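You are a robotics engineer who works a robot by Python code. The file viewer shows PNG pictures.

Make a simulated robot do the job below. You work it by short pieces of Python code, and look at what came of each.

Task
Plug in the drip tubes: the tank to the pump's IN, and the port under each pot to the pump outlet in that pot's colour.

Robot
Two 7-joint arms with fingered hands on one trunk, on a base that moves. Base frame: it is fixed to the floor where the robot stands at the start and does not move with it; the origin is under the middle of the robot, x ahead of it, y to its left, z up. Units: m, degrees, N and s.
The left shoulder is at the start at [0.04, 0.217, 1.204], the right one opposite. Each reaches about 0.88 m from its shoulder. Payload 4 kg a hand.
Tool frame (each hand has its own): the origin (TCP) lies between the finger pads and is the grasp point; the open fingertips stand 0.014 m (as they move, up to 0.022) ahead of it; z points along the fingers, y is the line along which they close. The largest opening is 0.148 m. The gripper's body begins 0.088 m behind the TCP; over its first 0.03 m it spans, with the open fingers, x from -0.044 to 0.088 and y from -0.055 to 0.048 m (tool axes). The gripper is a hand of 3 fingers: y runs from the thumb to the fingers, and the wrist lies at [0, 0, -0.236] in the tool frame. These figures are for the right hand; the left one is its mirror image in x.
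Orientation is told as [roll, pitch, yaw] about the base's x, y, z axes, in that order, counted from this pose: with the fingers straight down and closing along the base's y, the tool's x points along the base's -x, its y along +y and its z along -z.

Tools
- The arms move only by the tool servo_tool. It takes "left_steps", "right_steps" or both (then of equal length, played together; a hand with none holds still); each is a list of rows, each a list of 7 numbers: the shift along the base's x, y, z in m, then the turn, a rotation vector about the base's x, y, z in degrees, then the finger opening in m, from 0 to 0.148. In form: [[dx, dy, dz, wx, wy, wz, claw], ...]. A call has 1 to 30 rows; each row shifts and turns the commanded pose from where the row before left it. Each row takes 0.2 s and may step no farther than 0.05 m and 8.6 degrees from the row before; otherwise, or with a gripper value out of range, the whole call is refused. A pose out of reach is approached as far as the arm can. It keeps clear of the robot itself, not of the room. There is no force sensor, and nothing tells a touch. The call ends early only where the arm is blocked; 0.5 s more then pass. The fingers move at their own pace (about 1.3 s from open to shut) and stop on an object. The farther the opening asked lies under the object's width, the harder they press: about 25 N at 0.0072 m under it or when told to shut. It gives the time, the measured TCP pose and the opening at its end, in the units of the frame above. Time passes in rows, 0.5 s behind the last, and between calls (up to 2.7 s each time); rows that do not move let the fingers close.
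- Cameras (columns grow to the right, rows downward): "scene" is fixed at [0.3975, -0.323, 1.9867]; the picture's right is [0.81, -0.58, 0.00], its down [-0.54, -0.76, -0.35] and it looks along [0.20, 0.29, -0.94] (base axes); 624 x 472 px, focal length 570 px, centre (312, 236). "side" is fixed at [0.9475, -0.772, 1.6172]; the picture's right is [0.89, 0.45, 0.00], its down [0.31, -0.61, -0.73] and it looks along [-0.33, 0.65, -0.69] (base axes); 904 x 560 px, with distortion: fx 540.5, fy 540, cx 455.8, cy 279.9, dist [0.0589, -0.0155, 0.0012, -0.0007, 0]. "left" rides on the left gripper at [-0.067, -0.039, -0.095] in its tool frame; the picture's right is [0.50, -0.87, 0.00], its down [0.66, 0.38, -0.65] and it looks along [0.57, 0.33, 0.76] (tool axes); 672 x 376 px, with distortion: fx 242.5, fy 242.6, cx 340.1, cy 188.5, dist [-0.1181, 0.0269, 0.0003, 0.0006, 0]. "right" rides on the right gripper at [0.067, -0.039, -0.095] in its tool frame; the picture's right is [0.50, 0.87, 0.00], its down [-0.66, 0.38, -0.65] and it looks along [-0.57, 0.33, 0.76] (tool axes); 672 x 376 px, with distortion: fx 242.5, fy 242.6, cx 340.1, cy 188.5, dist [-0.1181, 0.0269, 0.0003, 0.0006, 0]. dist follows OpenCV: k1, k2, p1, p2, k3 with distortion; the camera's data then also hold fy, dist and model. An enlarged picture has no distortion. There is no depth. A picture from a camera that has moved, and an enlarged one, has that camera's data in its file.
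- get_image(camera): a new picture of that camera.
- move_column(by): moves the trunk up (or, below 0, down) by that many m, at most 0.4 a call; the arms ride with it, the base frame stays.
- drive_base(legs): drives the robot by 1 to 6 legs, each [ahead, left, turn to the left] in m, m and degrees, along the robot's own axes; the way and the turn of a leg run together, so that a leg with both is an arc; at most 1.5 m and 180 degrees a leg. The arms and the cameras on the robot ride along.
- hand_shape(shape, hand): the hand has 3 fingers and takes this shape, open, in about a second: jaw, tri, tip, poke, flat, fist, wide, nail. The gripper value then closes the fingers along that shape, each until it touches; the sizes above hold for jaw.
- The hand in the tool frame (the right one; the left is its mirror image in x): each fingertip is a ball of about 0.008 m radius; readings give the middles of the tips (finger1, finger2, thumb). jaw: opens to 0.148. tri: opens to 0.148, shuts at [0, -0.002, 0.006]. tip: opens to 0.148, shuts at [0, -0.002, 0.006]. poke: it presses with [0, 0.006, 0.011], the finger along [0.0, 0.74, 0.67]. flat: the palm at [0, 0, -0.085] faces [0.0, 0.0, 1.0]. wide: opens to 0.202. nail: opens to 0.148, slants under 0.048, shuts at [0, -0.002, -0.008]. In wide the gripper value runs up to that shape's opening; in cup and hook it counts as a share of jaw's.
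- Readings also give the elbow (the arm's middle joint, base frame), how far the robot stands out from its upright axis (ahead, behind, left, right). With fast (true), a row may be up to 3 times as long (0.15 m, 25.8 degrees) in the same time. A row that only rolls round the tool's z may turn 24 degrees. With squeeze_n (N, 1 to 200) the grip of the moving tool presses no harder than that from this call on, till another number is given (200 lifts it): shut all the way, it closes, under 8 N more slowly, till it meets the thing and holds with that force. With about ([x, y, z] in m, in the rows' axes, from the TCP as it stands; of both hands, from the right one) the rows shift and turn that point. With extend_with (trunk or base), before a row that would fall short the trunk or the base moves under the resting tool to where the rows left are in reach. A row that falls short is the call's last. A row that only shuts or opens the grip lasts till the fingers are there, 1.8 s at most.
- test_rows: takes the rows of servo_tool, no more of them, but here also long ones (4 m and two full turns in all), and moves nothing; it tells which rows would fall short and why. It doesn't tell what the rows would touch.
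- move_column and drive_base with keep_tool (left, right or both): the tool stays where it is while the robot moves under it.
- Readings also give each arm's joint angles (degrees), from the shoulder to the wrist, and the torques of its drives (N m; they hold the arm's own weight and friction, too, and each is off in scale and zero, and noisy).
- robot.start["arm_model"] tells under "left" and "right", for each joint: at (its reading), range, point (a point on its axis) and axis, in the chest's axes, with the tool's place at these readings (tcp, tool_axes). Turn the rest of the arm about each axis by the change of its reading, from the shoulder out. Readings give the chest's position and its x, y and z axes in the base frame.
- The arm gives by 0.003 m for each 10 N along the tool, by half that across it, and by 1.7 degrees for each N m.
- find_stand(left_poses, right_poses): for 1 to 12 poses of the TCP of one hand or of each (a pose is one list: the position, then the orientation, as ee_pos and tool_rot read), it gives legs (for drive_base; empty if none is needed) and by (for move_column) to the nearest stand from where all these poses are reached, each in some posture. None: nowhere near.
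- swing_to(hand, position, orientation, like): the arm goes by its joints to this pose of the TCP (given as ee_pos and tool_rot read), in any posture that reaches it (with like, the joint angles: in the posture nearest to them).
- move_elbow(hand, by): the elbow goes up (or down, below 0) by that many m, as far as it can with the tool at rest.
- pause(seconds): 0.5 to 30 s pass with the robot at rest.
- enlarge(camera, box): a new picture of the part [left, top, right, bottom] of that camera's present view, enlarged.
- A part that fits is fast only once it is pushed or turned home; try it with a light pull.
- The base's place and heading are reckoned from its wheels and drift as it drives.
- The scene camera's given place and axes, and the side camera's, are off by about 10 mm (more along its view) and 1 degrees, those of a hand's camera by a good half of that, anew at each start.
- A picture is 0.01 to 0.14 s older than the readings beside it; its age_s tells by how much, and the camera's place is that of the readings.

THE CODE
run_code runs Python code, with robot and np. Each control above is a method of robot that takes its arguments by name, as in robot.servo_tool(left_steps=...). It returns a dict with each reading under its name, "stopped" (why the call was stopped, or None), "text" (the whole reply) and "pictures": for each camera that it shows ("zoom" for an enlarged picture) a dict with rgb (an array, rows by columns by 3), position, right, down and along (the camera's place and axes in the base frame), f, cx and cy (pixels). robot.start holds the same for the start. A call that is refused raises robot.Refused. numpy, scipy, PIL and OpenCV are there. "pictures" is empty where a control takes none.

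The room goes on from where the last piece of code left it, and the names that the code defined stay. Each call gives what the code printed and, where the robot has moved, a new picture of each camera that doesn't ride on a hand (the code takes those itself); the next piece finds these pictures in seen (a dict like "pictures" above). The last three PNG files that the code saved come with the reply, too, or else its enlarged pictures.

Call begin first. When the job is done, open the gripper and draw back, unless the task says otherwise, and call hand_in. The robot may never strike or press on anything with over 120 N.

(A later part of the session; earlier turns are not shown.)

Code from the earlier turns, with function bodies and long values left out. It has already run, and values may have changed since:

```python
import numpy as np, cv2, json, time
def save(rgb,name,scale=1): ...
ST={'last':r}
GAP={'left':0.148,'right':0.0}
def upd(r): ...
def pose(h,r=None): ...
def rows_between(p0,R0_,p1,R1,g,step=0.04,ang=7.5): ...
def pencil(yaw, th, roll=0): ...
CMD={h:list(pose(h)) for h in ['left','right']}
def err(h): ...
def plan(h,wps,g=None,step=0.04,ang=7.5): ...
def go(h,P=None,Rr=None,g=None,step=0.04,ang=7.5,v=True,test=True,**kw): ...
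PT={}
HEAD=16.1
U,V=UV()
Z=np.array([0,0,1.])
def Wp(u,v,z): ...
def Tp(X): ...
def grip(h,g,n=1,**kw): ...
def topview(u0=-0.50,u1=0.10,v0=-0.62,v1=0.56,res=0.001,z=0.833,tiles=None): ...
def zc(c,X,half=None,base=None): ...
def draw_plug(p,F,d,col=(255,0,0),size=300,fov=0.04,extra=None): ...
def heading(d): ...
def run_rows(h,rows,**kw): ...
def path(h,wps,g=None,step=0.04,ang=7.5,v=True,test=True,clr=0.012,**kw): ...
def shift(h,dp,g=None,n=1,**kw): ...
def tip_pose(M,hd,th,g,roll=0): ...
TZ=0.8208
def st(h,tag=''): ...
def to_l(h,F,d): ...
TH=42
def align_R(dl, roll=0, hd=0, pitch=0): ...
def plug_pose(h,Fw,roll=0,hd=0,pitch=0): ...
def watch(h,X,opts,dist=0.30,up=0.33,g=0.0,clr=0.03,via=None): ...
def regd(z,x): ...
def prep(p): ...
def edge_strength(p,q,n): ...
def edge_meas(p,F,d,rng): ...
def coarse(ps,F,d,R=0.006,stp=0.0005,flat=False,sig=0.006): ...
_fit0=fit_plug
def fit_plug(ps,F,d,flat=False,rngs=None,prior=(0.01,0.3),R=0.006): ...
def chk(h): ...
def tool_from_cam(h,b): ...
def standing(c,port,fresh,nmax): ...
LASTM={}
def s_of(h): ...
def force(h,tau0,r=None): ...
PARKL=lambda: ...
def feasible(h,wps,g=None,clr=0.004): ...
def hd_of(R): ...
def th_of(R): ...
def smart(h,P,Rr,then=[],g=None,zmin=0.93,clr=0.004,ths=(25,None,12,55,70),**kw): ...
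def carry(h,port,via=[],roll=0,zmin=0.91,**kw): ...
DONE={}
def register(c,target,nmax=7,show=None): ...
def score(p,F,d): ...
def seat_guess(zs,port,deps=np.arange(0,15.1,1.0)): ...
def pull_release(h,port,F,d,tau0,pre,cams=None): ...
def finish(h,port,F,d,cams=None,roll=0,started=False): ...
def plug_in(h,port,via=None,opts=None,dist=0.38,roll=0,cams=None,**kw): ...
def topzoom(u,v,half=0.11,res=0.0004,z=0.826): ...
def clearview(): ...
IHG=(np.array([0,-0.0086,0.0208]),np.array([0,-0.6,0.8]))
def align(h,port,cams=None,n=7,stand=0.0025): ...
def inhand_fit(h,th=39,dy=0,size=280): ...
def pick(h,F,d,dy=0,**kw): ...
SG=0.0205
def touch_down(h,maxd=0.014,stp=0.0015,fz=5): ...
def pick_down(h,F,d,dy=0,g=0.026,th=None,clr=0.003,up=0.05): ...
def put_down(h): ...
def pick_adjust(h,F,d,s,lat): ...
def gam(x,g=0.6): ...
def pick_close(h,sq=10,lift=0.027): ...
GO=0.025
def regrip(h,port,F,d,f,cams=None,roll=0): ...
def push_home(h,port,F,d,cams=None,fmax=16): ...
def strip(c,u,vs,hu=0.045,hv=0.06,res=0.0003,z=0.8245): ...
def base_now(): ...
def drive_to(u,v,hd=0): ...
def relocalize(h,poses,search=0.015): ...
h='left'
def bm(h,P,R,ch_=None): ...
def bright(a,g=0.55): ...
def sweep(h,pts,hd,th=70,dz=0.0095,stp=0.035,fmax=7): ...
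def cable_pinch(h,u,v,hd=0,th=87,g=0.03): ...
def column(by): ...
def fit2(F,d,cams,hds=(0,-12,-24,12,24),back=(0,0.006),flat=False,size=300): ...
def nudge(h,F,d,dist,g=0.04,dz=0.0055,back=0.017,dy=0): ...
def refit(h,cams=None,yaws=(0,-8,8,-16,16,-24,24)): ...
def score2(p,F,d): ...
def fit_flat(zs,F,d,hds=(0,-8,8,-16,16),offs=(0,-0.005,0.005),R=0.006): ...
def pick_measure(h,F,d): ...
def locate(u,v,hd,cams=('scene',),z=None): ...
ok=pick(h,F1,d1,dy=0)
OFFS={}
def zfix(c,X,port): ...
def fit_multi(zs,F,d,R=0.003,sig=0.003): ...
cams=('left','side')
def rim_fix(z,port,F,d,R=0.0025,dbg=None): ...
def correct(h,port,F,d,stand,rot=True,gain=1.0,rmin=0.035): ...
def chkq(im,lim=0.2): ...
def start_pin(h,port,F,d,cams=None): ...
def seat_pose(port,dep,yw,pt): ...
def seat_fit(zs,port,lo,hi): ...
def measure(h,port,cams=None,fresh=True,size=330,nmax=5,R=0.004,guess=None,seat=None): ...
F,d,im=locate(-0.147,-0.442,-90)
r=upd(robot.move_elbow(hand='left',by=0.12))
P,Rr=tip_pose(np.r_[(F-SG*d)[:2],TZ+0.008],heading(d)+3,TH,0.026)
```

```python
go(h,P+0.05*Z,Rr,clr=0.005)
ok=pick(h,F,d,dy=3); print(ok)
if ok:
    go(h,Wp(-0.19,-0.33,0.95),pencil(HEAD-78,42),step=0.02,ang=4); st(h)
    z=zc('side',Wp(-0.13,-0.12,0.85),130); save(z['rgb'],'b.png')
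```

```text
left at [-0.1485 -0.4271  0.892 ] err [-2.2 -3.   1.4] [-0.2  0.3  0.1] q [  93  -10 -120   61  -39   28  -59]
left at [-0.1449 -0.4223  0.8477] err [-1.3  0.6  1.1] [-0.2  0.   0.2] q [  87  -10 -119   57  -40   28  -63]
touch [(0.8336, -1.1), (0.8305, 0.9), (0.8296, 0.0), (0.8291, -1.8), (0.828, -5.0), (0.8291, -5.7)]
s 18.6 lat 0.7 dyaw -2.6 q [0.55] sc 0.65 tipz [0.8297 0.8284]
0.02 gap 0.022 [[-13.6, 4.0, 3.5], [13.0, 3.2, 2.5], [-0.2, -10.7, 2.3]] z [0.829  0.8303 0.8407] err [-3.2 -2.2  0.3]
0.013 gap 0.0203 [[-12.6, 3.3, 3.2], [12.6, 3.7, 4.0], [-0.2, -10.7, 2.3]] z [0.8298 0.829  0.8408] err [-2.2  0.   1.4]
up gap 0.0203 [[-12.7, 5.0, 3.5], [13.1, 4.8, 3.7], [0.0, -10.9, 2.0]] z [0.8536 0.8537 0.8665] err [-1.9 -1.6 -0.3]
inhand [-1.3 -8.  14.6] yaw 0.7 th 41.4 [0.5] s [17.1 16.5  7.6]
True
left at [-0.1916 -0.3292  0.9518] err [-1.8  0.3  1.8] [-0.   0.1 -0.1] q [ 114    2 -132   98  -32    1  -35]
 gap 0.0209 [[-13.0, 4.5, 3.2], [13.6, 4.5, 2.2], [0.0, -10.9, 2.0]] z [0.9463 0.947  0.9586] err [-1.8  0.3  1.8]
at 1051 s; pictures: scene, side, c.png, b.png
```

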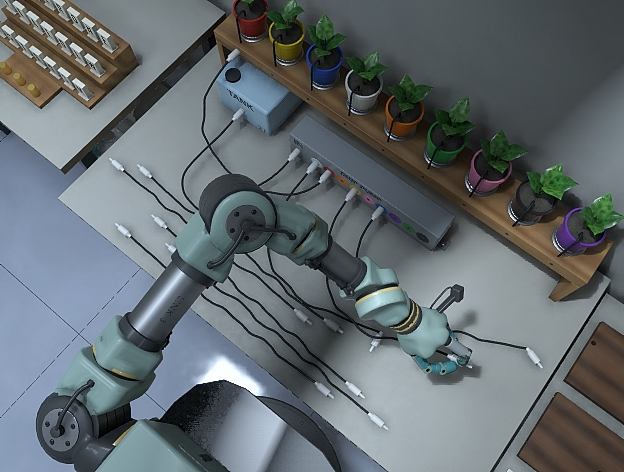

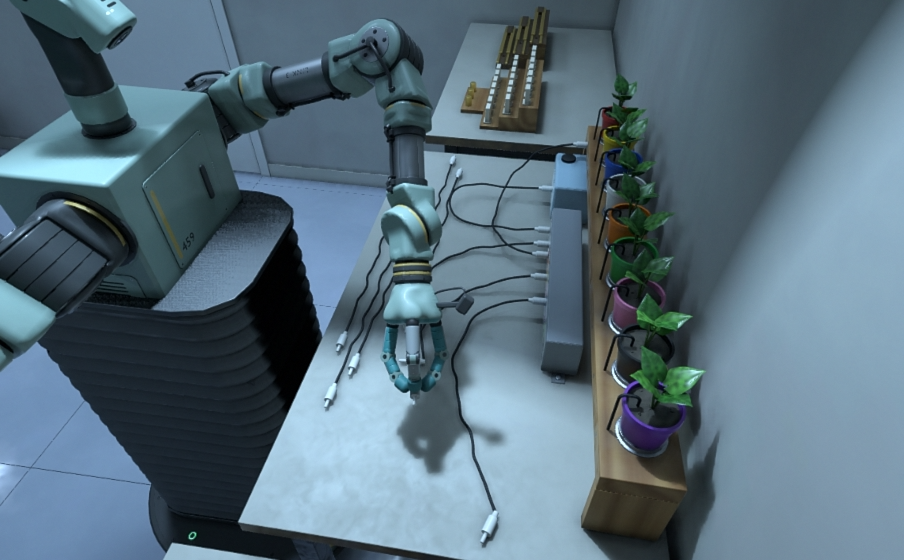

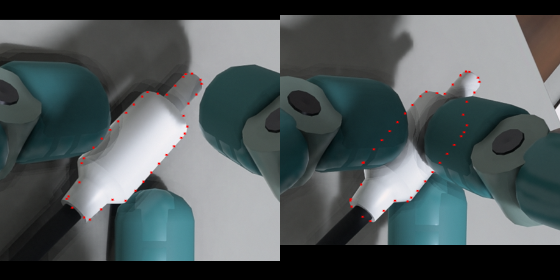

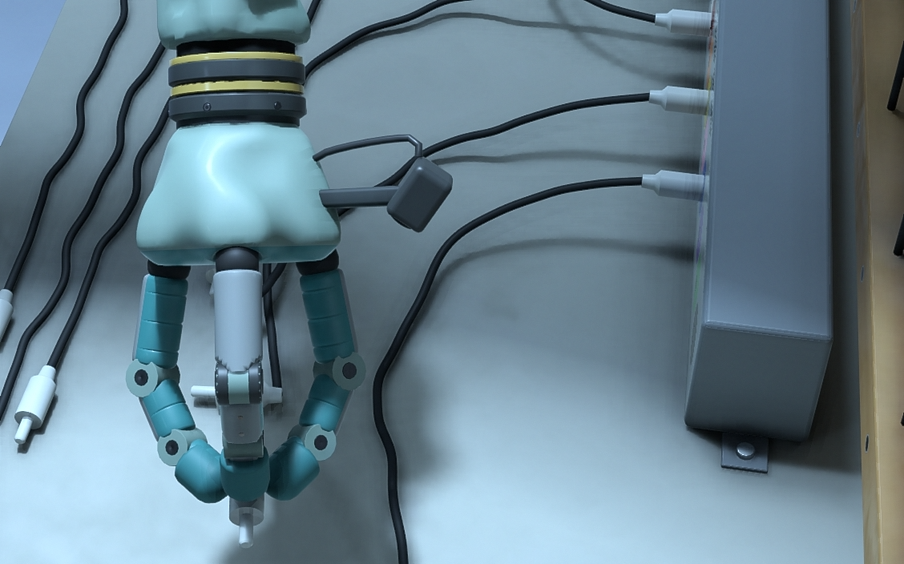

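```python
def choose_roll(h,port,rolls):
    for roll in rolls:
        P,Rr=plug_pose(h,PT[port]-0.04*U+0.025*Z,roll); P2,_=plug_pose(h,PT[port]-0.014*U,roll); P3,_=plug_pose(h,PT[port]+0.008*U,roll)
        sg=1 if h=='left' else -1; P4,R4=plug_pose(h,PT[port]+0.008*U,roll-6*sg)
        rows=plan(h,[(P,Rr),(P2,Rr),(P3,Rr),(P4,R4)],None,0.04,7.5)
        t=robot.test_rows(**{h+'_steps':rows[:30]})['text'].split('\n')[0][:110]; print(roll,t)
        if 'every row is in reach' in t: return roll
    raise RuntimeError('no roll')
port='s_yellow'
wps=[(Wp(-0.12,-0.13,1.03),pencil(HEAD-55,40)),(Wp(-0.09,0.08,1.05),pencil(HEAD-22,40)),(Wp(-0.06,0.24,1.03),pencil(HEAD-2,40))]
path(h,wps,step=0.022,ang=5); st(h); inhand_fit(h,39,0)
ROLL=choose_roll(h,port,(0,10,18,25))
carry(h,port,via=[],roll=ROLL,ths=(None,))
F,d,im=align(h,port,cams); save(im,'a.png')
```

```text
left at [-0.062   0.2402  1.0318] err [-2.  -0.4  1.8] [0.2 0.1 0.3] q [ 120   64 -124  105   74  -50 -113]
 gap 0.02 [[-13.4, 5.3, 3.0], [13.6, 4.5, 2.2], [-0.5, -11.1, 1.2]] z [1.0259 1.0269 1.0395] err [-2.  -0.4  1.8]
inhand [ 0.6 -7.3 18.8] yaw -0.9 th 42.3 [0.46] s [19.9 20.4 10.4]
0 every row is in reach
left at [0.0298 0.3265 0.9653] err [-1.3  0.1  2.5] [ 0.2 -0.4 -0.1] q [ 104   54 -123   68  100  -31 -154]
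 gap 0.021 [[-12.8, 3.6, 3.9], [12.7, 4.0, 2.6], [0.1, -10.4, 1.0]] z [0.96   0.9606 0.9724] err [-1.3  0.1  2.5]
>> tip [-9.   0.1  1. ] yaw -0.6 pitch -0.8 [0.33 0.39] IH [-0.8 -7.6 17.2] [-0.01 -0.66  0.75]  rim [ 0. -0.] 0.35 1.00
>> tip [-2.4  0.1 -1. ] yaw -0.6 pitch -0.8 [0.36 0.4 ] IH [-0.8 -7.6 17. ] [-0.01 -0.66  0.75]  rim [0. 0.] 0.29 0.76
left reg [-1.5  0.1 -1.3] [ 0.06  0.12 -0.1 ] {'s_blue': 0.0}
>> tip [-2.2  0.8 -0.6] yaw -0.6 pitch -0.9 [0.29 0.36] IH [-0.1 -7.3 18.5] [-0.01 -0.66  0.75]  rim [-0.2 -0.6] 0.27 0.72
left reg [-1.1 -0.2 -0.6] [ 0.01  0.07 -0.08] {'s_blue': 0.0}
>> tip [-2.1  0.7  0.6] yaw 1.4 pitch 0.9 [0.28 0.27] IH [ 0.3 -7.3 18.9] [-0.04 -0.68  0.73]  rim [-0.4 -0.7] 0.28 0.71
>> tip [-2.8 -0.4  0.3] yaw 0.5 pitch 1.2 [0.39 0.25] IH [-0.8 -7.6 16.9] [-0.03 -0.68  0.73]  rim [-0.  0.] 0.27 0.75
at 1065 s; pictures: scene, side, a.png
```

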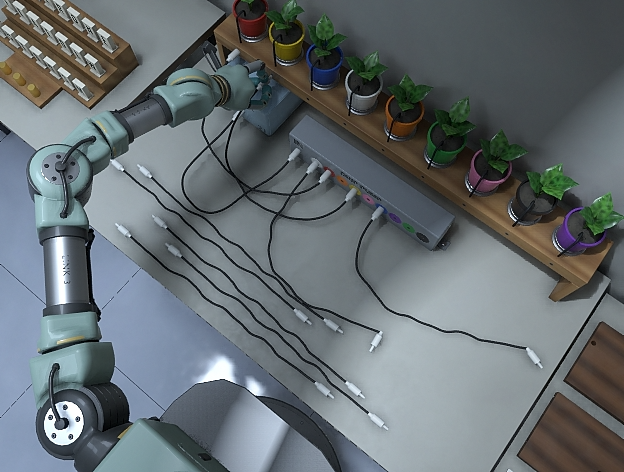

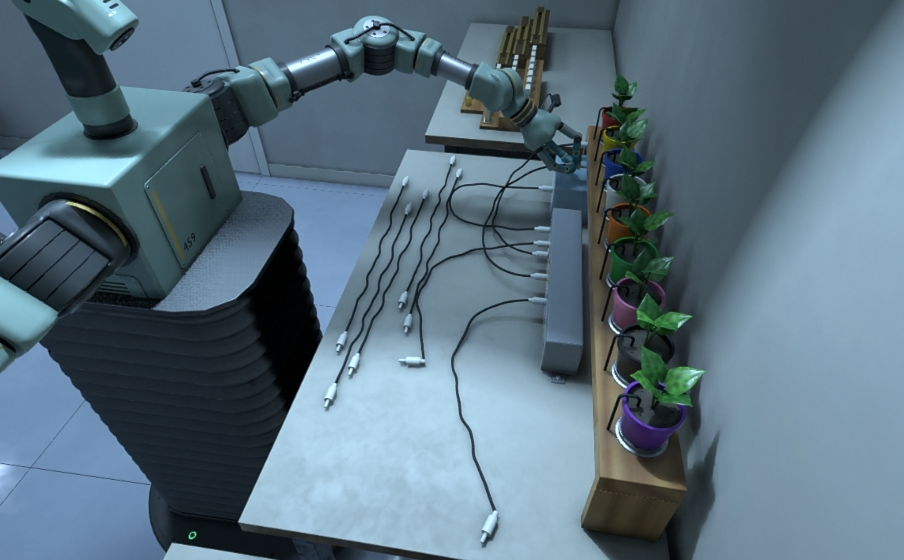

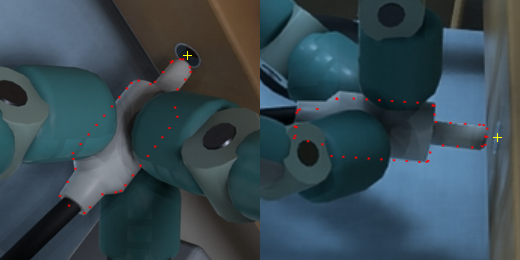

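```python
finish(h,port,F,d,cams,roll=ROLL); print(DONE[port])
```

```text
left reg [-0.9 -0.2 -0.2] [-0.01  0.04 -0.07] {'s_blue': 0.0}
>> tip [ 2.6  0.2 -1.3] yaw -2.9 pitch -4.7 [0.36 0.14] IH [-0.8 -6.9 17. ] [ 0.03 -0.61  0.8 ]  rim [ 0.  -0.8] 0.06 0.18 X
force [-0.9 -1.1  1. ]
force [ 2.3 -0.9  1.1]
>> seat depth 7.8 yaw 0.0 pitch 3.0 [0.29 0.4 ] camshift [-3.  -0.8 -0.9] IH [-0.5 -7.2 17.3] [-0.02 -0.71  0.71]
>> seat depth 8.6 yaw -0.9 pitch 5.3 [0.29 0.41] camshift [-1.2  0.4 -0.8] IH [ 0.1 -6.2 16.9] [-0.   -0.73  0.68]
regrip gap 0.0213 [[-12.8, 4.6, 3.2], [12.6, 4.2, 2.8], [0.4, -10.4, 1.5]] z [0.9572 0.9577 0.9702] err [-1.2 -2.2  1.4]
>> seat depth 8.3 yaw 0.0 pitch 0.0 [0.22 0.42] camshift [-1.3  0.3 -1. ] IH [-0.3 -8.8 19.7] [ 0.   -0.61  0.79]
s [21.3 21.3 13.5]
force [10.4  0.3 -1.2]
>> seat depth 13.9 yaw -0.7 pitch 2.0 [0.21 0.31] camshift [-1.9 -0.1 -1.1] IH [ 0.2 -8.2 18.2] [ 0.02 -0.64  0.77]
s [20.3 20.2 12.8]
pull force [-4.3 -1.1  0.8]
>> seat depth 14.2 yaw -1.5 pitch 2.0 [0.22 0.33] camshift [-1.8 -0.1 -1.1] IH [-0.3 -9.1 18.7] [ 0.03 -0.63  0.77]
>> seat depth 13.3 yaw 0.0 pitch 0.0 [0.33 0.69] camshift [-2.  -1.8 -0.4] IH [-1.  15.6 71.7] [ 0.   -0.61  0.79]
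[13.35  0.    0.  ]
at 1079 s; pictures: scene, side, b.png
```

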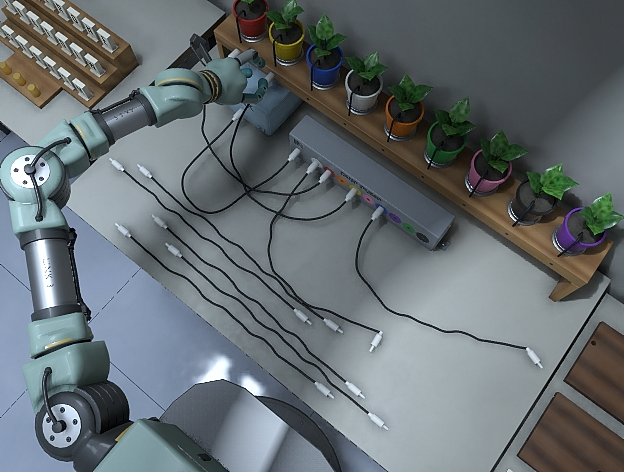

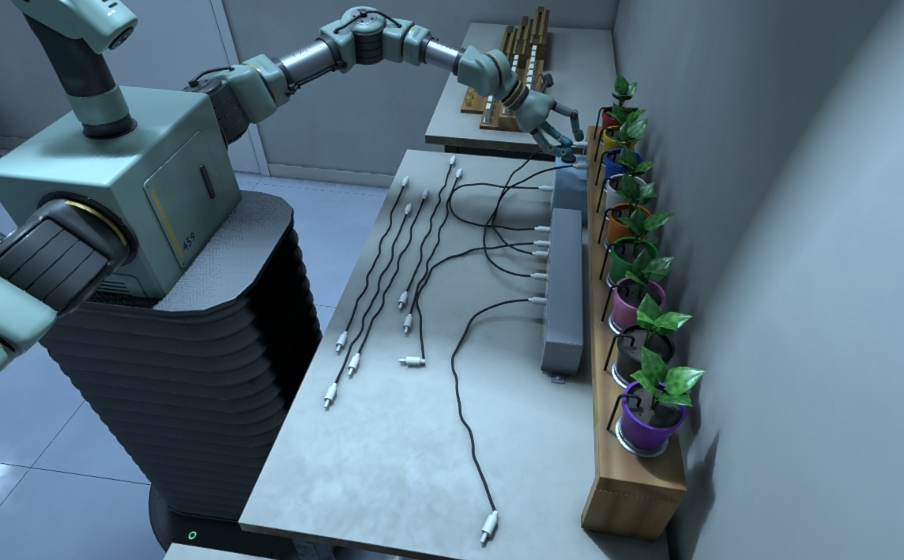

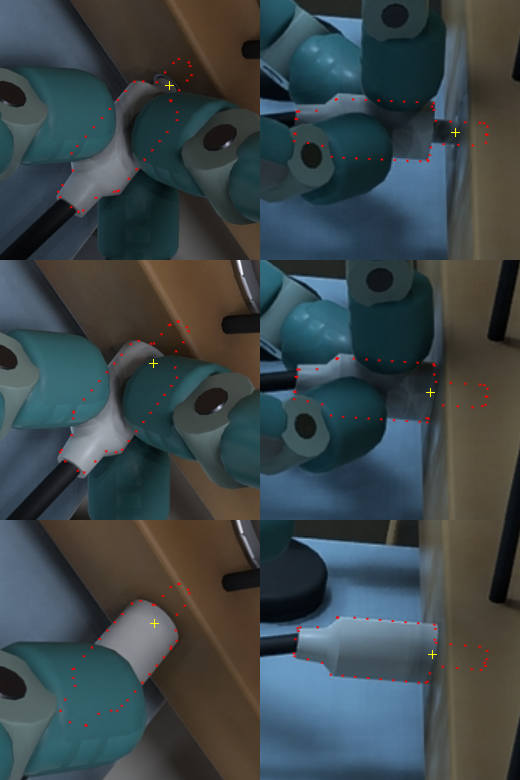

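```python
path(h,[(CMD[h][0]-0.06*U+0.04*Z,CMD[h][1]),(Wp(-0.18,0.42,1.08),pencil(HEAD+10,42))],g=0.026,clr=0.01)
def check(ports,size=260,cams=('side','scene')):
    ims=[]
    for k in ports:
        zs=[]
        for c in cams:
            z=dict(zc(c,PT[k]-0.012*U,{'side':24,'scene':26}[c])); o=OFFS.get((c,k))
            if o is not None: z['position']=z['position']-(o[0]*z['right']+o[1]*z['down'])/1000
            zs.append(z)
        x,s=seat_fit(zs[:1],k,11,14.8); F,d=seat_pose(k,*x); F,d,q=_fit0(zs,F,d,rngs=(0.0008,0.0005,0.0003),prior=(0.0005,0.03))
        off=(Tp(F+0.0139*d)-Tp(PT[k]))*1000; print(k,x.round(1),'fit',off.round(2),q)
        ims.append(np.vstack([draw_plug(z,F,d,size=size,fov=0.028) for z in zs]))
    return np.hstack(ims)
save(check(['s_red','s_yellow','tank','p_yellow']),'a.png')
z=zc('side',PT['s_yellow']-0.006*U,10); z2=zc('side',PT['s_red']-0.006*U,10); save(np.vstack([bright(z['rgb'],0.7)[100:460],bright(z2['rgb'],0.7)[100:460]]),'b.png')
```

```text
left at [-0.1829  0.4206  1.0786] err [-2.9 -0.3 -1.4] [ 0.3 -0.3 -0.1] q [ 128   90 -112  104   93  -72 -134]
s_red [14.  -1.5  0. ] fit [14.08  0.23  0.06] [0.46 0.39]
s_yellow [13.8  1.5  0. ] fit [14.06  0.41  0.03] [0.68 0.44]
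tank [14.2  0.   0. ] fit [14.06  0.3  -0.24] [0.59 0.51]
p_yellow [14.2  0.7  0. ] fit [14.15  0.07 -0.06] [0.69 0.41]
at 1081 s; pictures: scene, side, a.png, b.png
```

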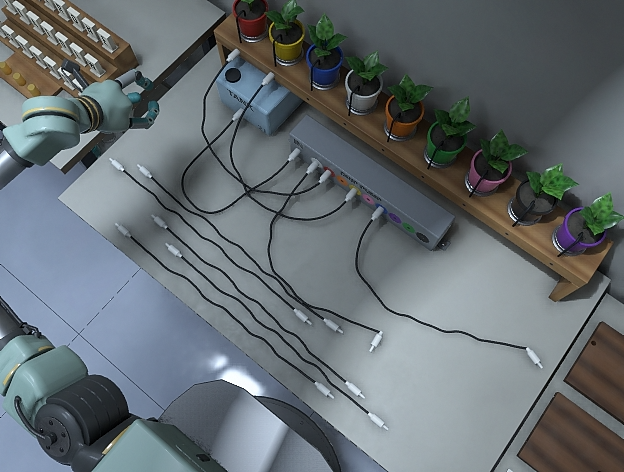

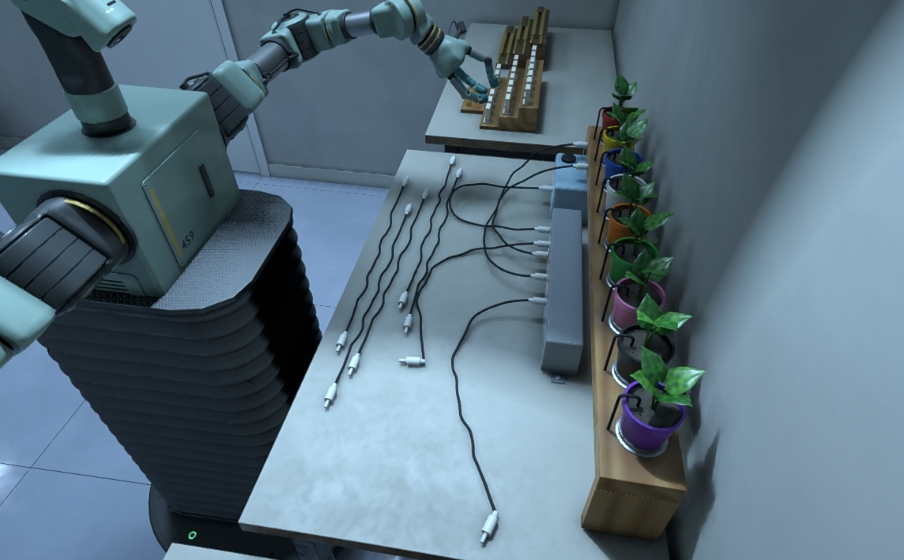

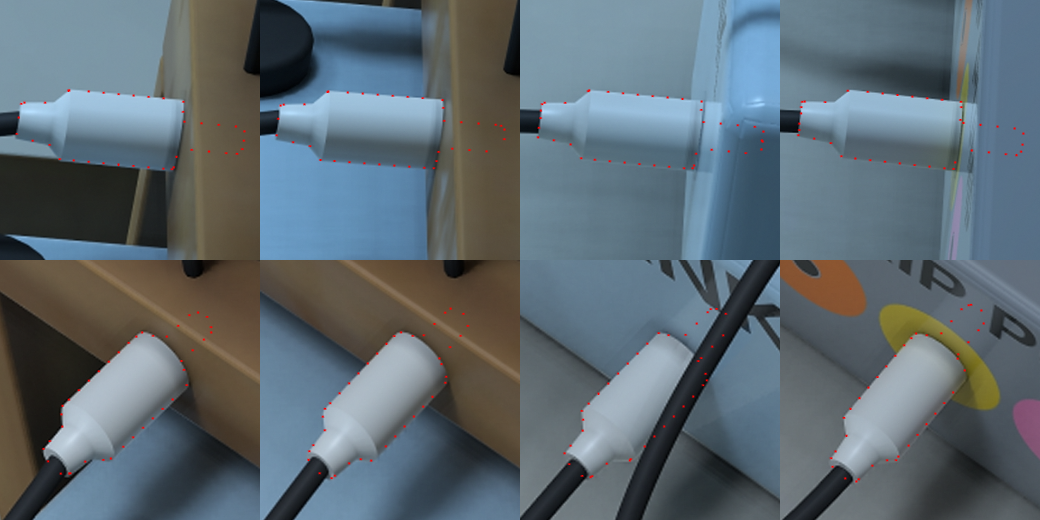

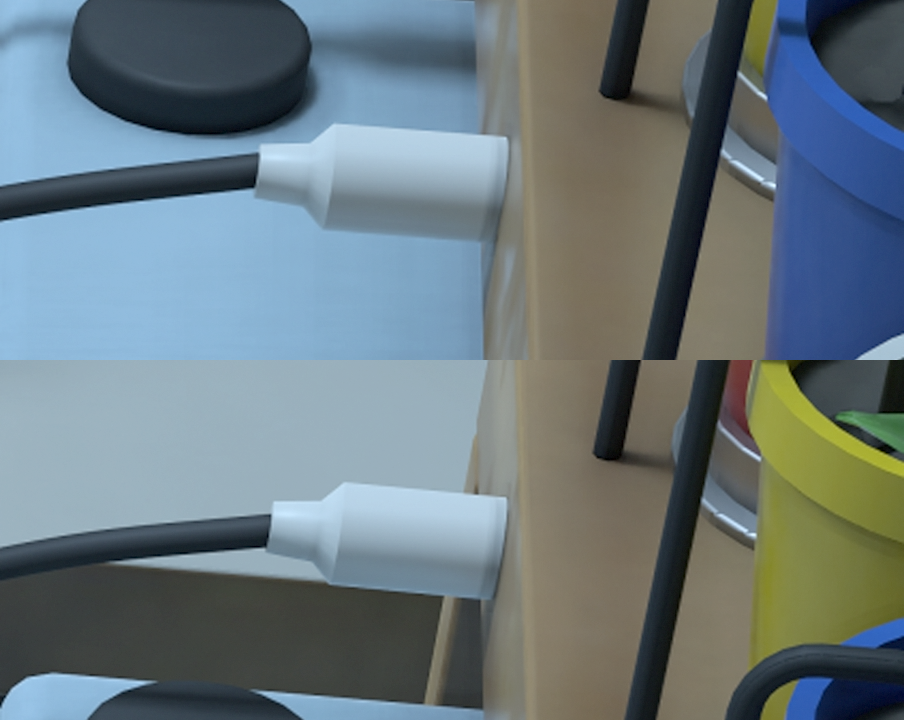

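```python
im=topview(-0.33,0.03,-0.53,0.2,res=0.0007,z=0.825); save(im,'a.png')
for hh in ('left','right'):
    for hd in (15,0,-20):
        print(hh,hd,[bm(hh,X,pencil(HEAD+hd,85)) for X in [Wp(-0.142,-0.25,0.835),Wp(-0.17,-0.10,0.845)]])
```

```text
left 15 [(15, [79, -8, -88, 59, 107, -105, -65]), (41, [79, 18, -88, 92, 109, -108, -57])]
left 0 [(16, [78, -7, -88, 61, 106, -104, -80]), (42, [79, 19, -88, 92, 108, -106, -73])]
left -20 [(17, [77, -6, -86, 62, 105, -103, -100]), (43, [81, 20, -92, 93, 109, -100, -96])]
right 15 [(48, [80, 25, -90, 89, 107, -99, -100]), (28, [81, 5, -91, 81, 109, -102, -87])]
right 0 [(47, [81, 24, -92, 89, 108, -99, -84]), (27, [82, 4, -92, 80, 109, -102, -72])]
right -20 [(46, [82, 23, -93, 88, 108, -100, -64]), (26, [79, 3, -87, 79, 109, -110, -49])]
at 1081 s; pictures: a.png
```

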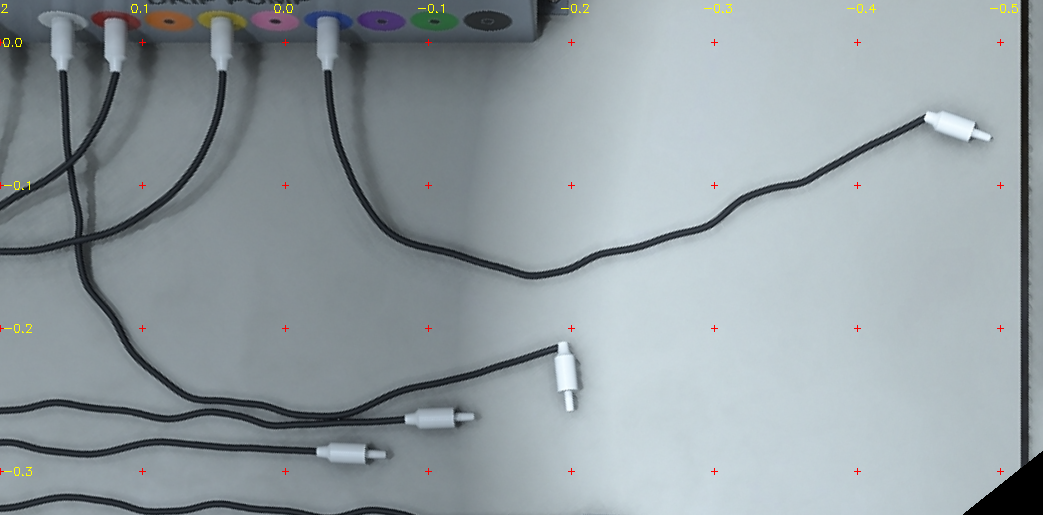

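```python
smart(h,Wp(-0.2,0.0,1.05),pencil(HEAD+10,65),g=0.03,clr=0.02,ths=(None,55))
cable_pinch(h,-0.1425,-0.25,hd=12,th=85)
grip(h,0.012,squeeze_n=8); grip(h,0.0,squeeze_n=8); st(h)
shift(h,0.008*Z,n=2); shift(h,0.145*V-0.025*U,n=12); st(h)
shift(h,-0.005*Z); grip(h,0.028); shift(h,0.10*Z,n=3)
go(h,Wp(-0.2,0.1,1.02),pencil(HEAD-10,60),clr=0.02)
im=topview(-0.33,0.03,-0.53,0.2,res=0.0007,z=0.825); save(im,'a.png')
```

```text
left at [-0.1999  0.0006  1.0485] err [-0.   0.6 -1.5] [0.3 0.1 0.1] q [ 128   33 -117  122  114  -86  -60]
left at [-0.1462 -0.2494  0.8959] err [-1.5  0.8  1.3] [0.4 0.  0.1] q [ 100   -8 -112   67  129  -86  -72]
[(0.8335, -0.9), (0.8324, -2.8), (0.831, 0.2), (0.8291, -2.0), (0.8288, -4.0), (0.8284, -7.4)]
 gap 0.0298 [[-20.2, 11.4, 5.7], [18.3, 10.4, 6.4], [-1.1, -22.6, 5.9]] z [0.8288 0.828  0.8315] err [-0.3 -0.9  3.8]
 gap 0.0092 [[-6.7, 3.5, 3.4], [7.6, 3.9, 2.3], [0.4, -6.2, 4.2]] z [0.8293 0.8302 0.8293] err [ 0.2 -1.   1.3]
 gap 0.0058 [[-6.3, 4.2, 2.9], [6.1, 4.2, 2.4], [-0.5, -5.7, 4.5]] z [0.8374 0.8378 0.8366] err [-0.4 -1.5  1. ]
left at [-0.2024  0.1     1.0195] err [-2.3 -0.7 -0.5] [ 0.1 -0.1 -0. ] q [ 118   60 -112  129   99  -80  -94]
at 1104 s; pictures: scene, side, a.png
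```

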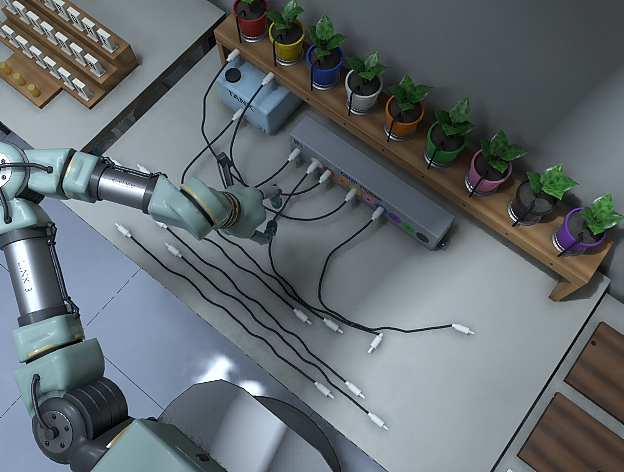

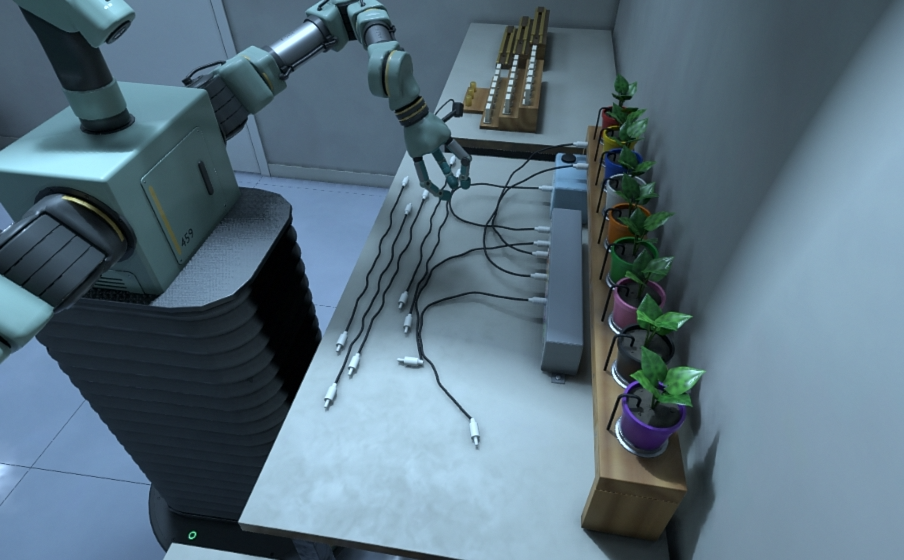

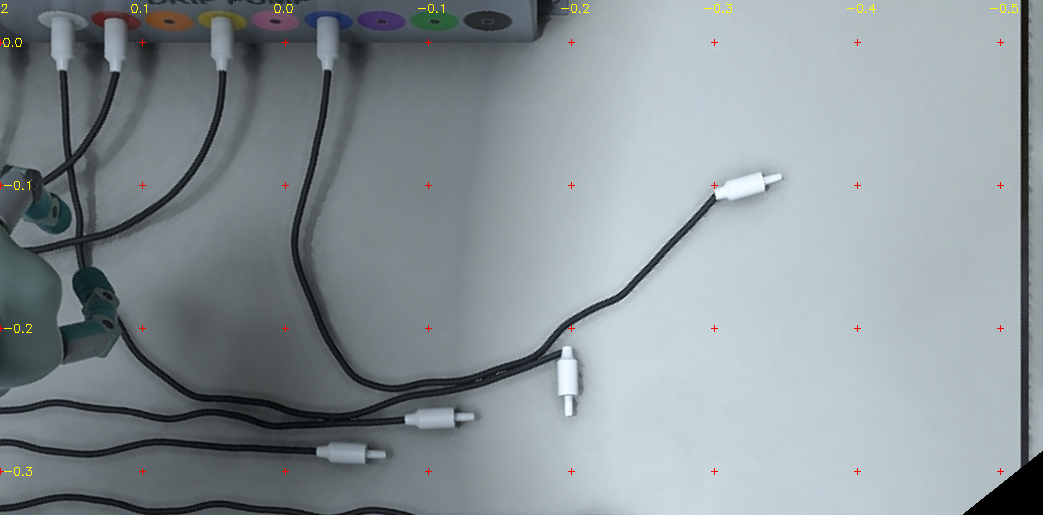

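```python
F,d,im=locate(-0.098,-0.334,-75)
smart(h,Wp(-0.17,-0.22,0.95),pencil(HEAD-58,40),g=0.026,clr=0.01,ths=(None,25,55))
print(ST['last']['left_elbow'])
ok=pick(h,F,d,dy=7); print(ok)
```

```text
plug [-0.0979 -0.3332  0.828 ] hd -74.4 [0.8] sc 0.87
left at [-0.1718 -0.2203  0.9524] err [-1.7 -0.8  2.4] [ 0.2 -0.2  0.4] q [  91   27 -102  116   60  -46 -117]
[0.4173, 0.1404, 1.1578]
left at [-0.1022 -0.3172  0.846 ] err [ 1.3 -1.4 -0.6] [-0.  -0.  -0.1] q [  98   -2 -137   77   66    2 -134]
touch [(0.831, 0.7), (0.8308, -1.2), (0.8284, -2.1), (0.8288, -1.9), (0.8283, -4.6), (0.8283, -8.6)]
s 22.0 lat 2.9 dyaw -4.9 q [0.51] sc 0.51 tipz [0.8283 0.8283]
0.02 gap 0.0223 [[-12.9, 4.9, 3.3], [13.2, 5.1, 3.2], [0.3, -10.9, 2.3]] z [0.8289 0.8288 0.8412] err [-0.5  0.2  0.7]
0.013 gap 0.0213 [[-12.9, 4.9, 3.3], [12.4, 4.2, 2.4], [0.3, -10.9, 2.3]] z [0.829  0.8301 0.8413] err [-0.5 -0.2  1.8]
up gap 0.0205 [[-12.9, 4.9, 3.3], [12.6, 5.5, 3.9], [0.3, -10.9, 2.3]] z [0.8538 0.8529 0.8661] err [-1.2 -0.2 -0.4]
inhand [-1.5 -9.  16.6] yaw 1.0 th 39.7 [0.47] s [19.3 18.8  9.8]
True
at 1119 s; pictures: scene, side, c.png
```

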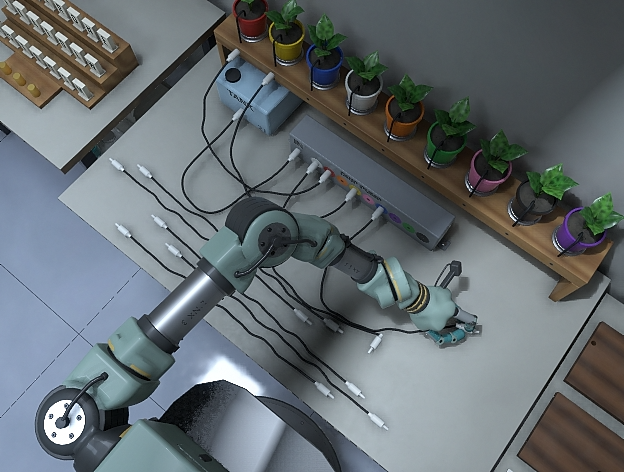

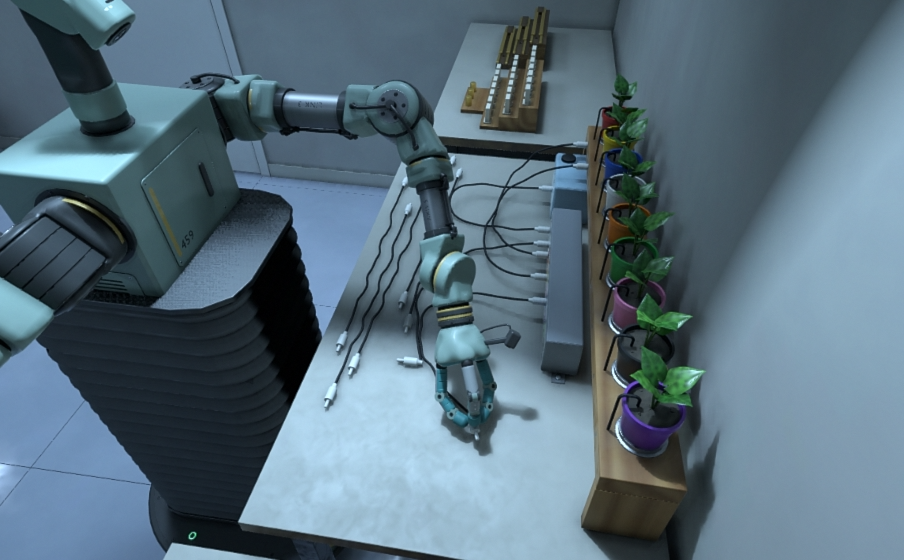

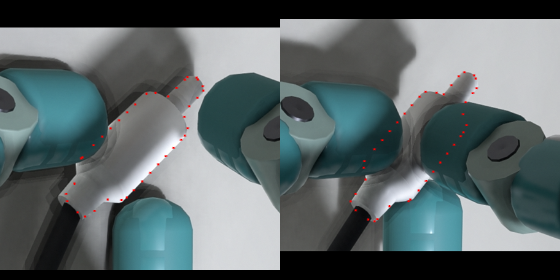

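```python
port='s_blue'
wps=[(Wp(-0.11,-0.28,0.97),pencil(HEAD-58,40)),(Wp(-0.10,-0.14,1.05),pencil(HEAD-40,40)),(Wp(-0.08,0.02,1.06),pencil(HEAD-15,40)),(Wp(-0.05,0.16,1.03),pencil(HEAD-2,40))]
path(h,wps,step=0.022,ang=5); st(h); inhand_fit(h,39,0)
ROLL=choose_roll(h,port,(0,10,18,25))
carry(h,port,via=[],roll=ROLL,ths=(None,))
F,d,im=align(h,port,cams); save(im,'a.png')
```

```text
left at [-0.0518  0.1598  1.0302] err [-1.7 -0.7  0.2] [0.1 0.2 0.2] q [ 118   55 -124  109   68  -55  -94]
 gap 0.0213 [[-12.8, 4.1, 3.0], [12.2, 3.7, 3.3], [0.0, -9.4, 2.4]] z [1.0252 1.0252 1.0358] err [-1.7 -0.7  0.2]
inhand [ 0.8 -8.6 21.2] yaw 0.3 th 39.7 [0.49] s [22.2 21.6 14. ]
0 every row is in reach
left at [0.0255 0.2241 0.9634] err [-1.3 -1.1  0. ] [ 0.   0.2 -0. ] q [ 106   50 -124   85   66  -37 -109]
 gap 0.0215 [[-12.9, 5.0, 3.1], [12.2, 3.7, 3.3], [-0.6, -9.5, 1.4]] z [0.9576 0.9584 0.9698] err [-1.3 -1.1  0. ]
>> tip [-10.8  -0.6   1.1] yaw 0.0 pitch -0.6 [0.39 0.43] IH [-1.2 -8.7 18. ] [ 0.   -0.63  0.77]  rim [ 0. -0.] 0.39 1.00
left reg [-1.8 -0.3 -1. ] [ 0.02  0.12 -0.13] {'s_white': 0.0}
>> tip [-2.4  0.5  0.8] yaw 0.3 pitch -0.8 [0.28 0.42] IH [ 0.  -8.6 20.4] [-0.   -0.63  0.77]  rim [-0.4 -1. ] 0.29 0.69
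left reg [-1.6 -0.3 -0.8] [ 0.01  0.1  -0.12] {'s_white': 0.0}
>> tip [-1.9  0.1 -0.3] yaw -0.5 pitch -0.7 [0.29 0.4 ] IH [ 0.5 -8.6 20.9] [ 0.01 -0.63  0.78]  rim [-0.3 -1.2] 0.29 0.69
at 1130 s; pictures: scene, side, a.png
```

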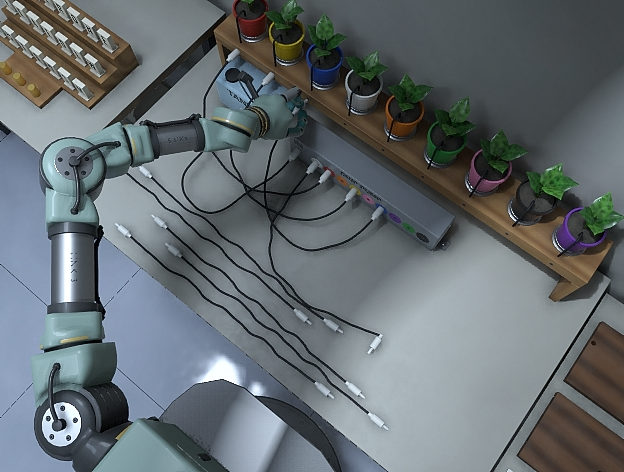

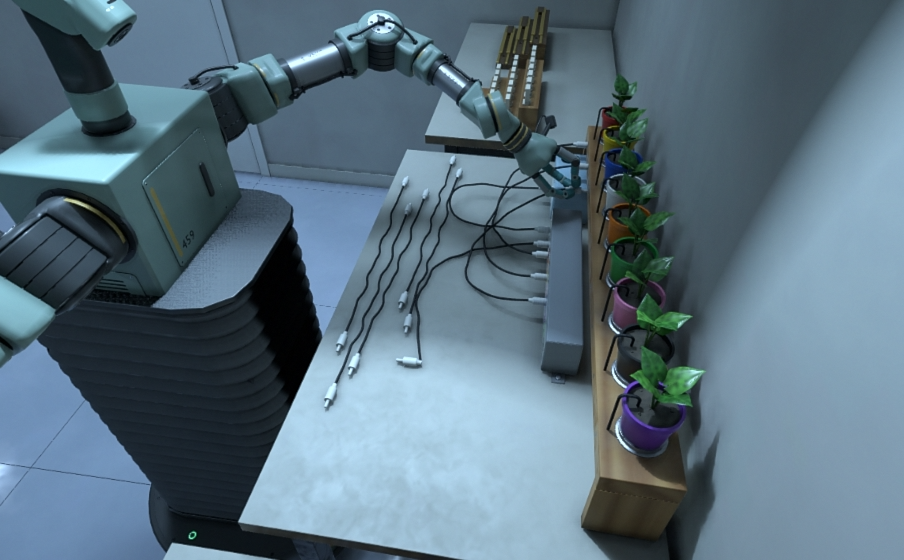

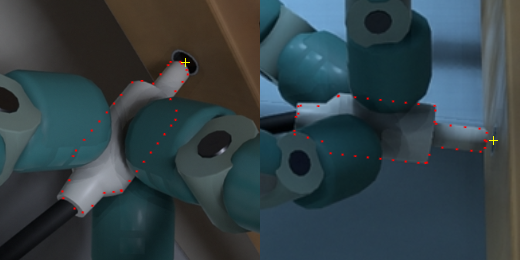

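```python
finish(h,port,F,d,cams,roll=ROLL)
path(h,[(CMD[h][0]-0.06*U+0.04*Z,CMD[h][1]),(Wp(-0.18,0.35,1.08),pencil(HEAD+5,42))],g=0.026,clr=0.01)
save(check([port]),'a.png')
```

```text
left reg [-1.3 -0.3 -0.6] [ 0.01  0.08 -0.1 ] {'s_white': 0.0}
>> tip [ 3.2  0.6 -0.5] yaw -0.1 pitch -0.0 [0.23 0.43] IH [ 0.  -7.9 19.5] [ 0.   -0.64  0.77]  rim [-0.1 -0.9] 0.11 0.22 X
force [ 0.2 -0.4  0.1]
force [-0.1  0.2  1.7]
>> seat depth 7.7 yaw -3.0 pitch 3.0 [0.32 0.44] camshift [-1.6 -0.4 -0.7] IH [ 0.5 -8.4 18.8] [ 0.05 -0.68  0.73]
>> seat depth 7.9 yaw -0.7 pitch 2.3 [0.35 0.42] camshift [-2.7 -0.8 -1. ] IH [-0.1 -6.6 17.2] [ 0.01 -0.67  0.74]
regrip gap 0.0104 [[-12.0, 6.0, 5.9], [12.1, 6.9, 6.5], [0.5, -9.3, 4.1]] z [0.9536 0.9526 0.967 ] err [-1.7  0.4  0.7]
>> seat depth 7.6 yaw -1.5 pitch 5.3 [0.31 0.41] camshift [-1. -1.  0.] IH [ 0.2 -8.8 21.3] [ 0.03 -0.67  0.74]
s [21.6 21.1 12.4]
force [12.5 -0.8 -3.7]
>> seat depth 9.4 yaw 0.0 pitch 4.5 [0.32 0.37] camshift [-3.  -1.8 -0.6] IH [-0.1 -5.5 19.2] [ 0.   -0.66  0.75]
s [18.4 18.4 13.7]
force [14.1  0.1 -5.4]
>> seat depth 11.7 yaw -0.7 pitch 6.0 [0.23 0.26] camshift [-0.3 -0.9  0.4] IH [ 0.5 -0.3 17.6] [ 0.01 -0.68  0.73]
s [11.7 11.3 11.1]
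Traceback (most recent call last):
  File "code176", line 1, in <module>
    finish(h,port,F,d,cams,roll=ROLL)
    ~~~~~~^^^^^^^^^^^^^^^^^^^^^^^^^^^
  File "code64", line 55, in finish
    if LASTM['off'][0]<13.7: raise RuntimeError('not home')
                             ^^^^^^^^^^^^^^^^^^^^^^^^^^^^^^
RuntimeError: not home
at 1139 s; pictures: scene, side, b.png
```

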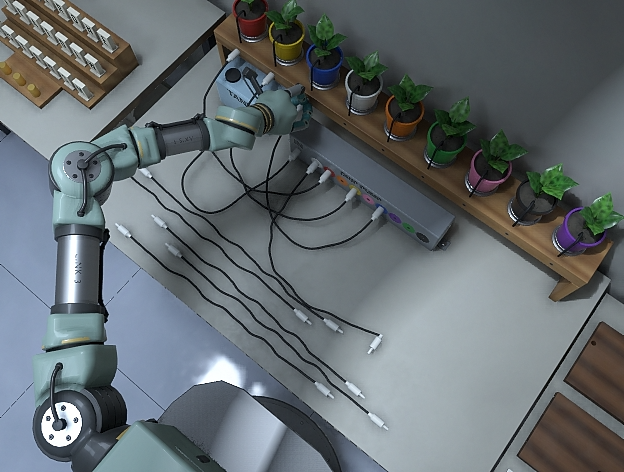

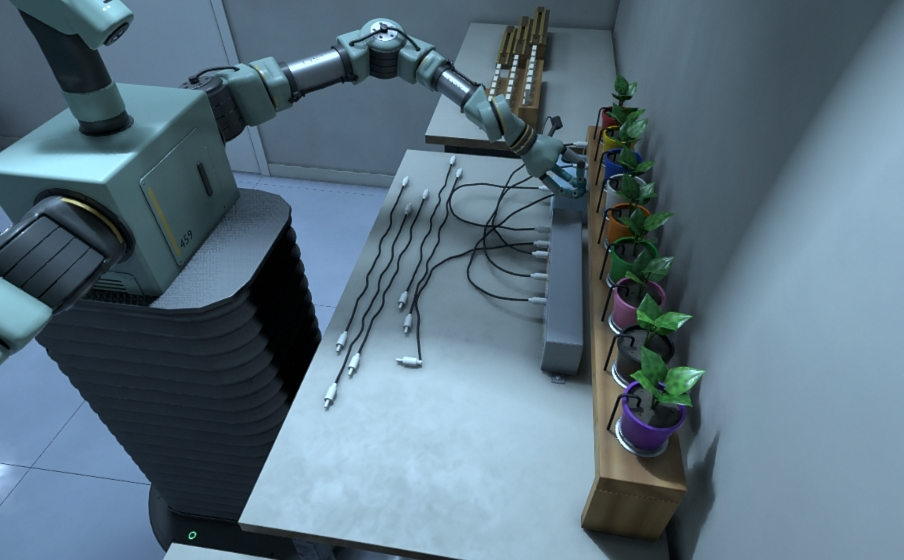

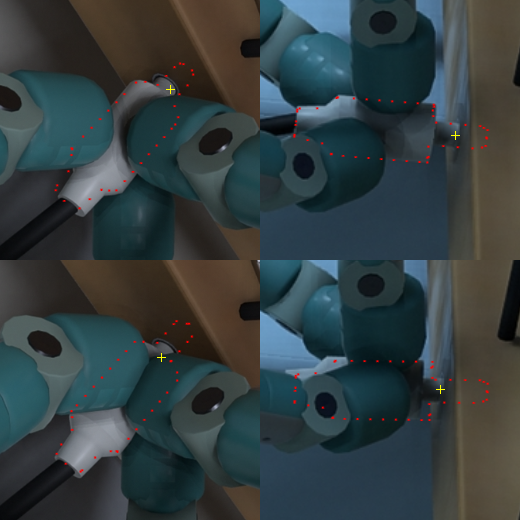

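```python
st(h); shift(h,-0.004*U+0.001*Z); grip(h,GO); shift(h,-0.004*U); st(h)
F,d,im=measure(h,port,cams,size=400,seat=(5,14)); save(im,'a.png')
```

```text
gap 0.009 [[-11.4, 2.8, 4.8], [10.8, 2.3, 4.5], [0.1, -1.6, 1.4]] z [0.961  0.9617 0.9666] err [-5.7 -1.2  4.9]
 gap 0.0248 [[-17.9, 11.3, 5.6], [17.6, 10.5, 6.1], [0.1, -20.2, 6.0]] z [0.9469 0.9472 0.9718] err [-1.9 -0.4 -3. ]
>> seat depth 9.2 yaw 0.0 pitch 3.0 [0.56 0.47] camshift [-0.9 -1.1  0.2] IH [ 0.4 -7.9 16.5] [ 0.   -0.64  0.77]
at 1142 s; pictures: scene, side, a.png
```

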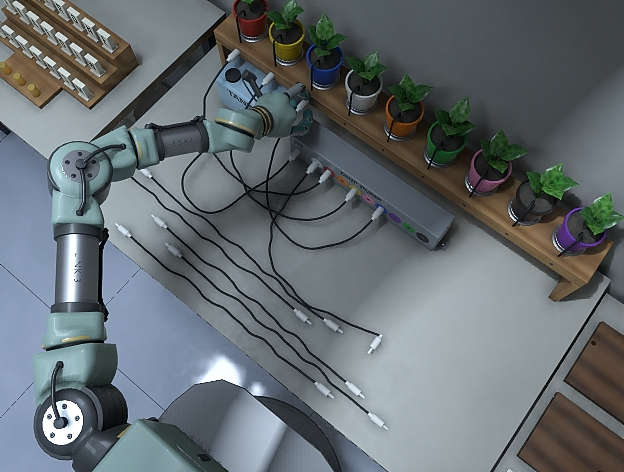

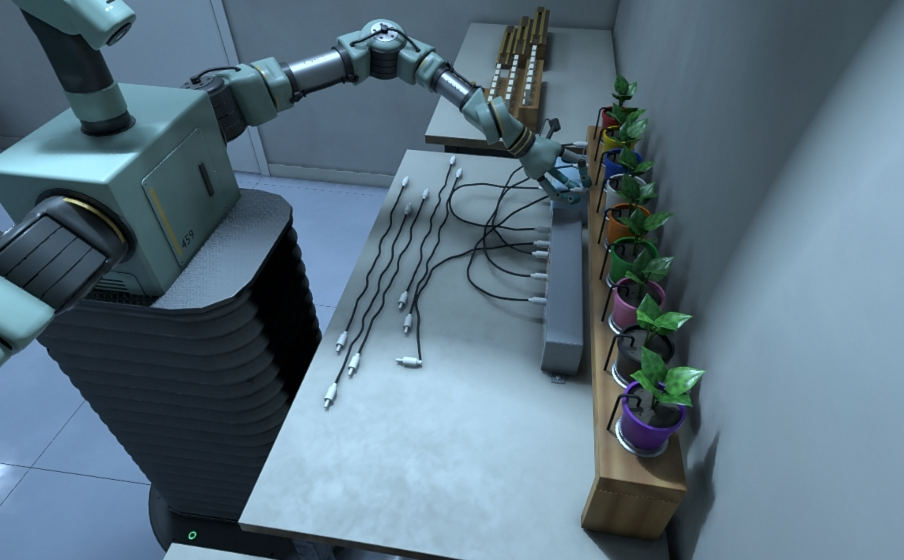

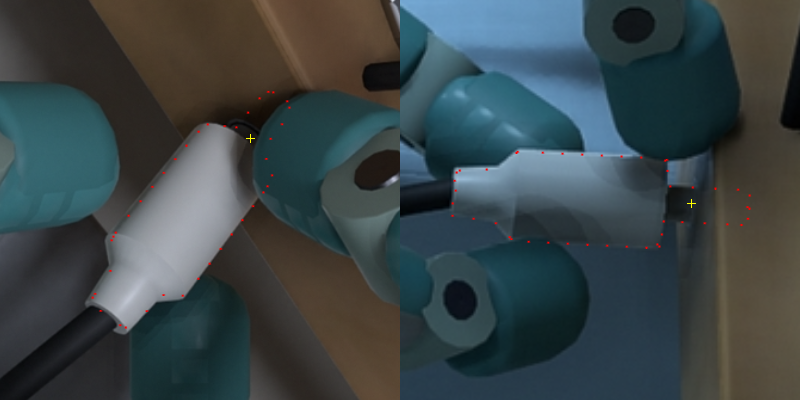

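```python
def regrip(h,port,F,d,f,cams=None,roll=0):
    if f[0]>3: shift(h,-min(0.004,0.0005*f[0])*U)
    for t in range(4):
        dep=LASTM['off'][0]
        if GAP[h]<0.02: grip(h,GO)
        F,d,im=measure(h,port,cams,size=260,seat=(max(0,dep-4),min(14.7,dep+4))); chkq(im); dep=LASTM['off'][0]
        Rt=pose(h)[1]; p=LASTM['p']; sag=-0.02*d[2]
        Rn=align_R(IHG[1],roll); Pn=PT[port]+(dep/1000-0.0139+0.0005+0.0005*t)*U-Rn@IHG[0]+(-0.0007+0.7*sag-0.001*t)*Z
        rows=rows_between(p,Rt,Pn,Rn,GO,0.006,4); run_rows(h,rows+[[0,0,0,0,0,0,GO]])
        grip(h,0.019,squeeze_n=14); grip(h,0.0,squeeze_n=14); upd(robot.pause(seconds=0.5)); st(h,'regrip')
        F,d,im=measure(h,port,cams,size=260,seat=(max(0,dep-2.1),min(14.7,dep+2.1))); print('s',s_of(h)); chkq(im)
        if ST['last'][h+'_finger_gap']>0.0165: return F,d,im
    save(im,'a.png'); raise RuntimeError('no firm regrip')
finish(h,port,F,d,cams,roll=ROLL,started=True)
path(h,[(CMD[h][0]-0.06*U+0.04*Z,CMD[h][1]),(Wp(-0.18,0.35,1.08),pencil(HEAD+5,42))],g=0.026,clr=0.01)
save(check([port]),'a.png')
```

```text
>> seat depth 9.2 yaw 0.0 pitch 3.0 [0.59 0.45] camshift [-0.4 -1.3  0.7] IH [ 0.2 -7.2 16.4] [ 0.   -0.64  0.77]
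regrip gap 0.0206 [[-12.8, 4.6, 2.8], [11.8, 4.6, 3.7], [-0.9, -9.0, 1.4]] z [0.9564 0.9559 0.9682] err [ 0.3 -0.5 -1. ]
>> seat depth 8.9 yaw 1.5 pitch -3.0 [0.32 0.38] camshift [-0.7 -2.   1. ] IH [-1.3 -7.1 18.9] [-0.03 -0.55  0.83]
s [19.5 19.6 13.6]
force [11.4  0.1 -0.3]
>> seat depth 13.4 yaw 0.0 pitch 2.0 [0.32 0.24] camshift [-2.  -0.7 -0.8] IH [-0.6 -6.3 18.2] [-0.01 -0.62  0.78]
s [20.5 19.4 11.8]
force [15.1 -0.4 -0.5]
>> seat depth 14.3 yaw 0.0 pitch 0.0 [0.3  0.26] camshift [-1.4 -1.4  0.1] IH [-0.6 -5.3 17.6] [-0.01 -0.6   0.8 ]
s [19.5 18.5 11.9]
pull force [-8.4  0.7  3.3]
>> seat depth 13.8 yaw 0.0 pitch 0.0 [0.31 0.28] camshift [-1.2 -0.7 -0.3] IH [-0.8 -6.6 19.6] [-0.01 -0.59  0.8 ]
>> seat depth 14.0 yaw 0.7 pitch -2.0 [0.3  0.66] camshift [-0.3 -2.   0.8] IH [-1.  19.5 71.3] [-0.02 -0.57  0.82]
left at [-0.1816  0.3495  1.0803] err [-1.5 -0.9  0.3] [ 0.  -0.1 -0. ] q [ 131   88 -116  114   92  -73 -125]
s_blue [14.   1.5 -2. ] fit [14.06  0.29  0.16] [0.47 0.38]
at 1156 s; pictures: scene, side, b.png, a.png
```

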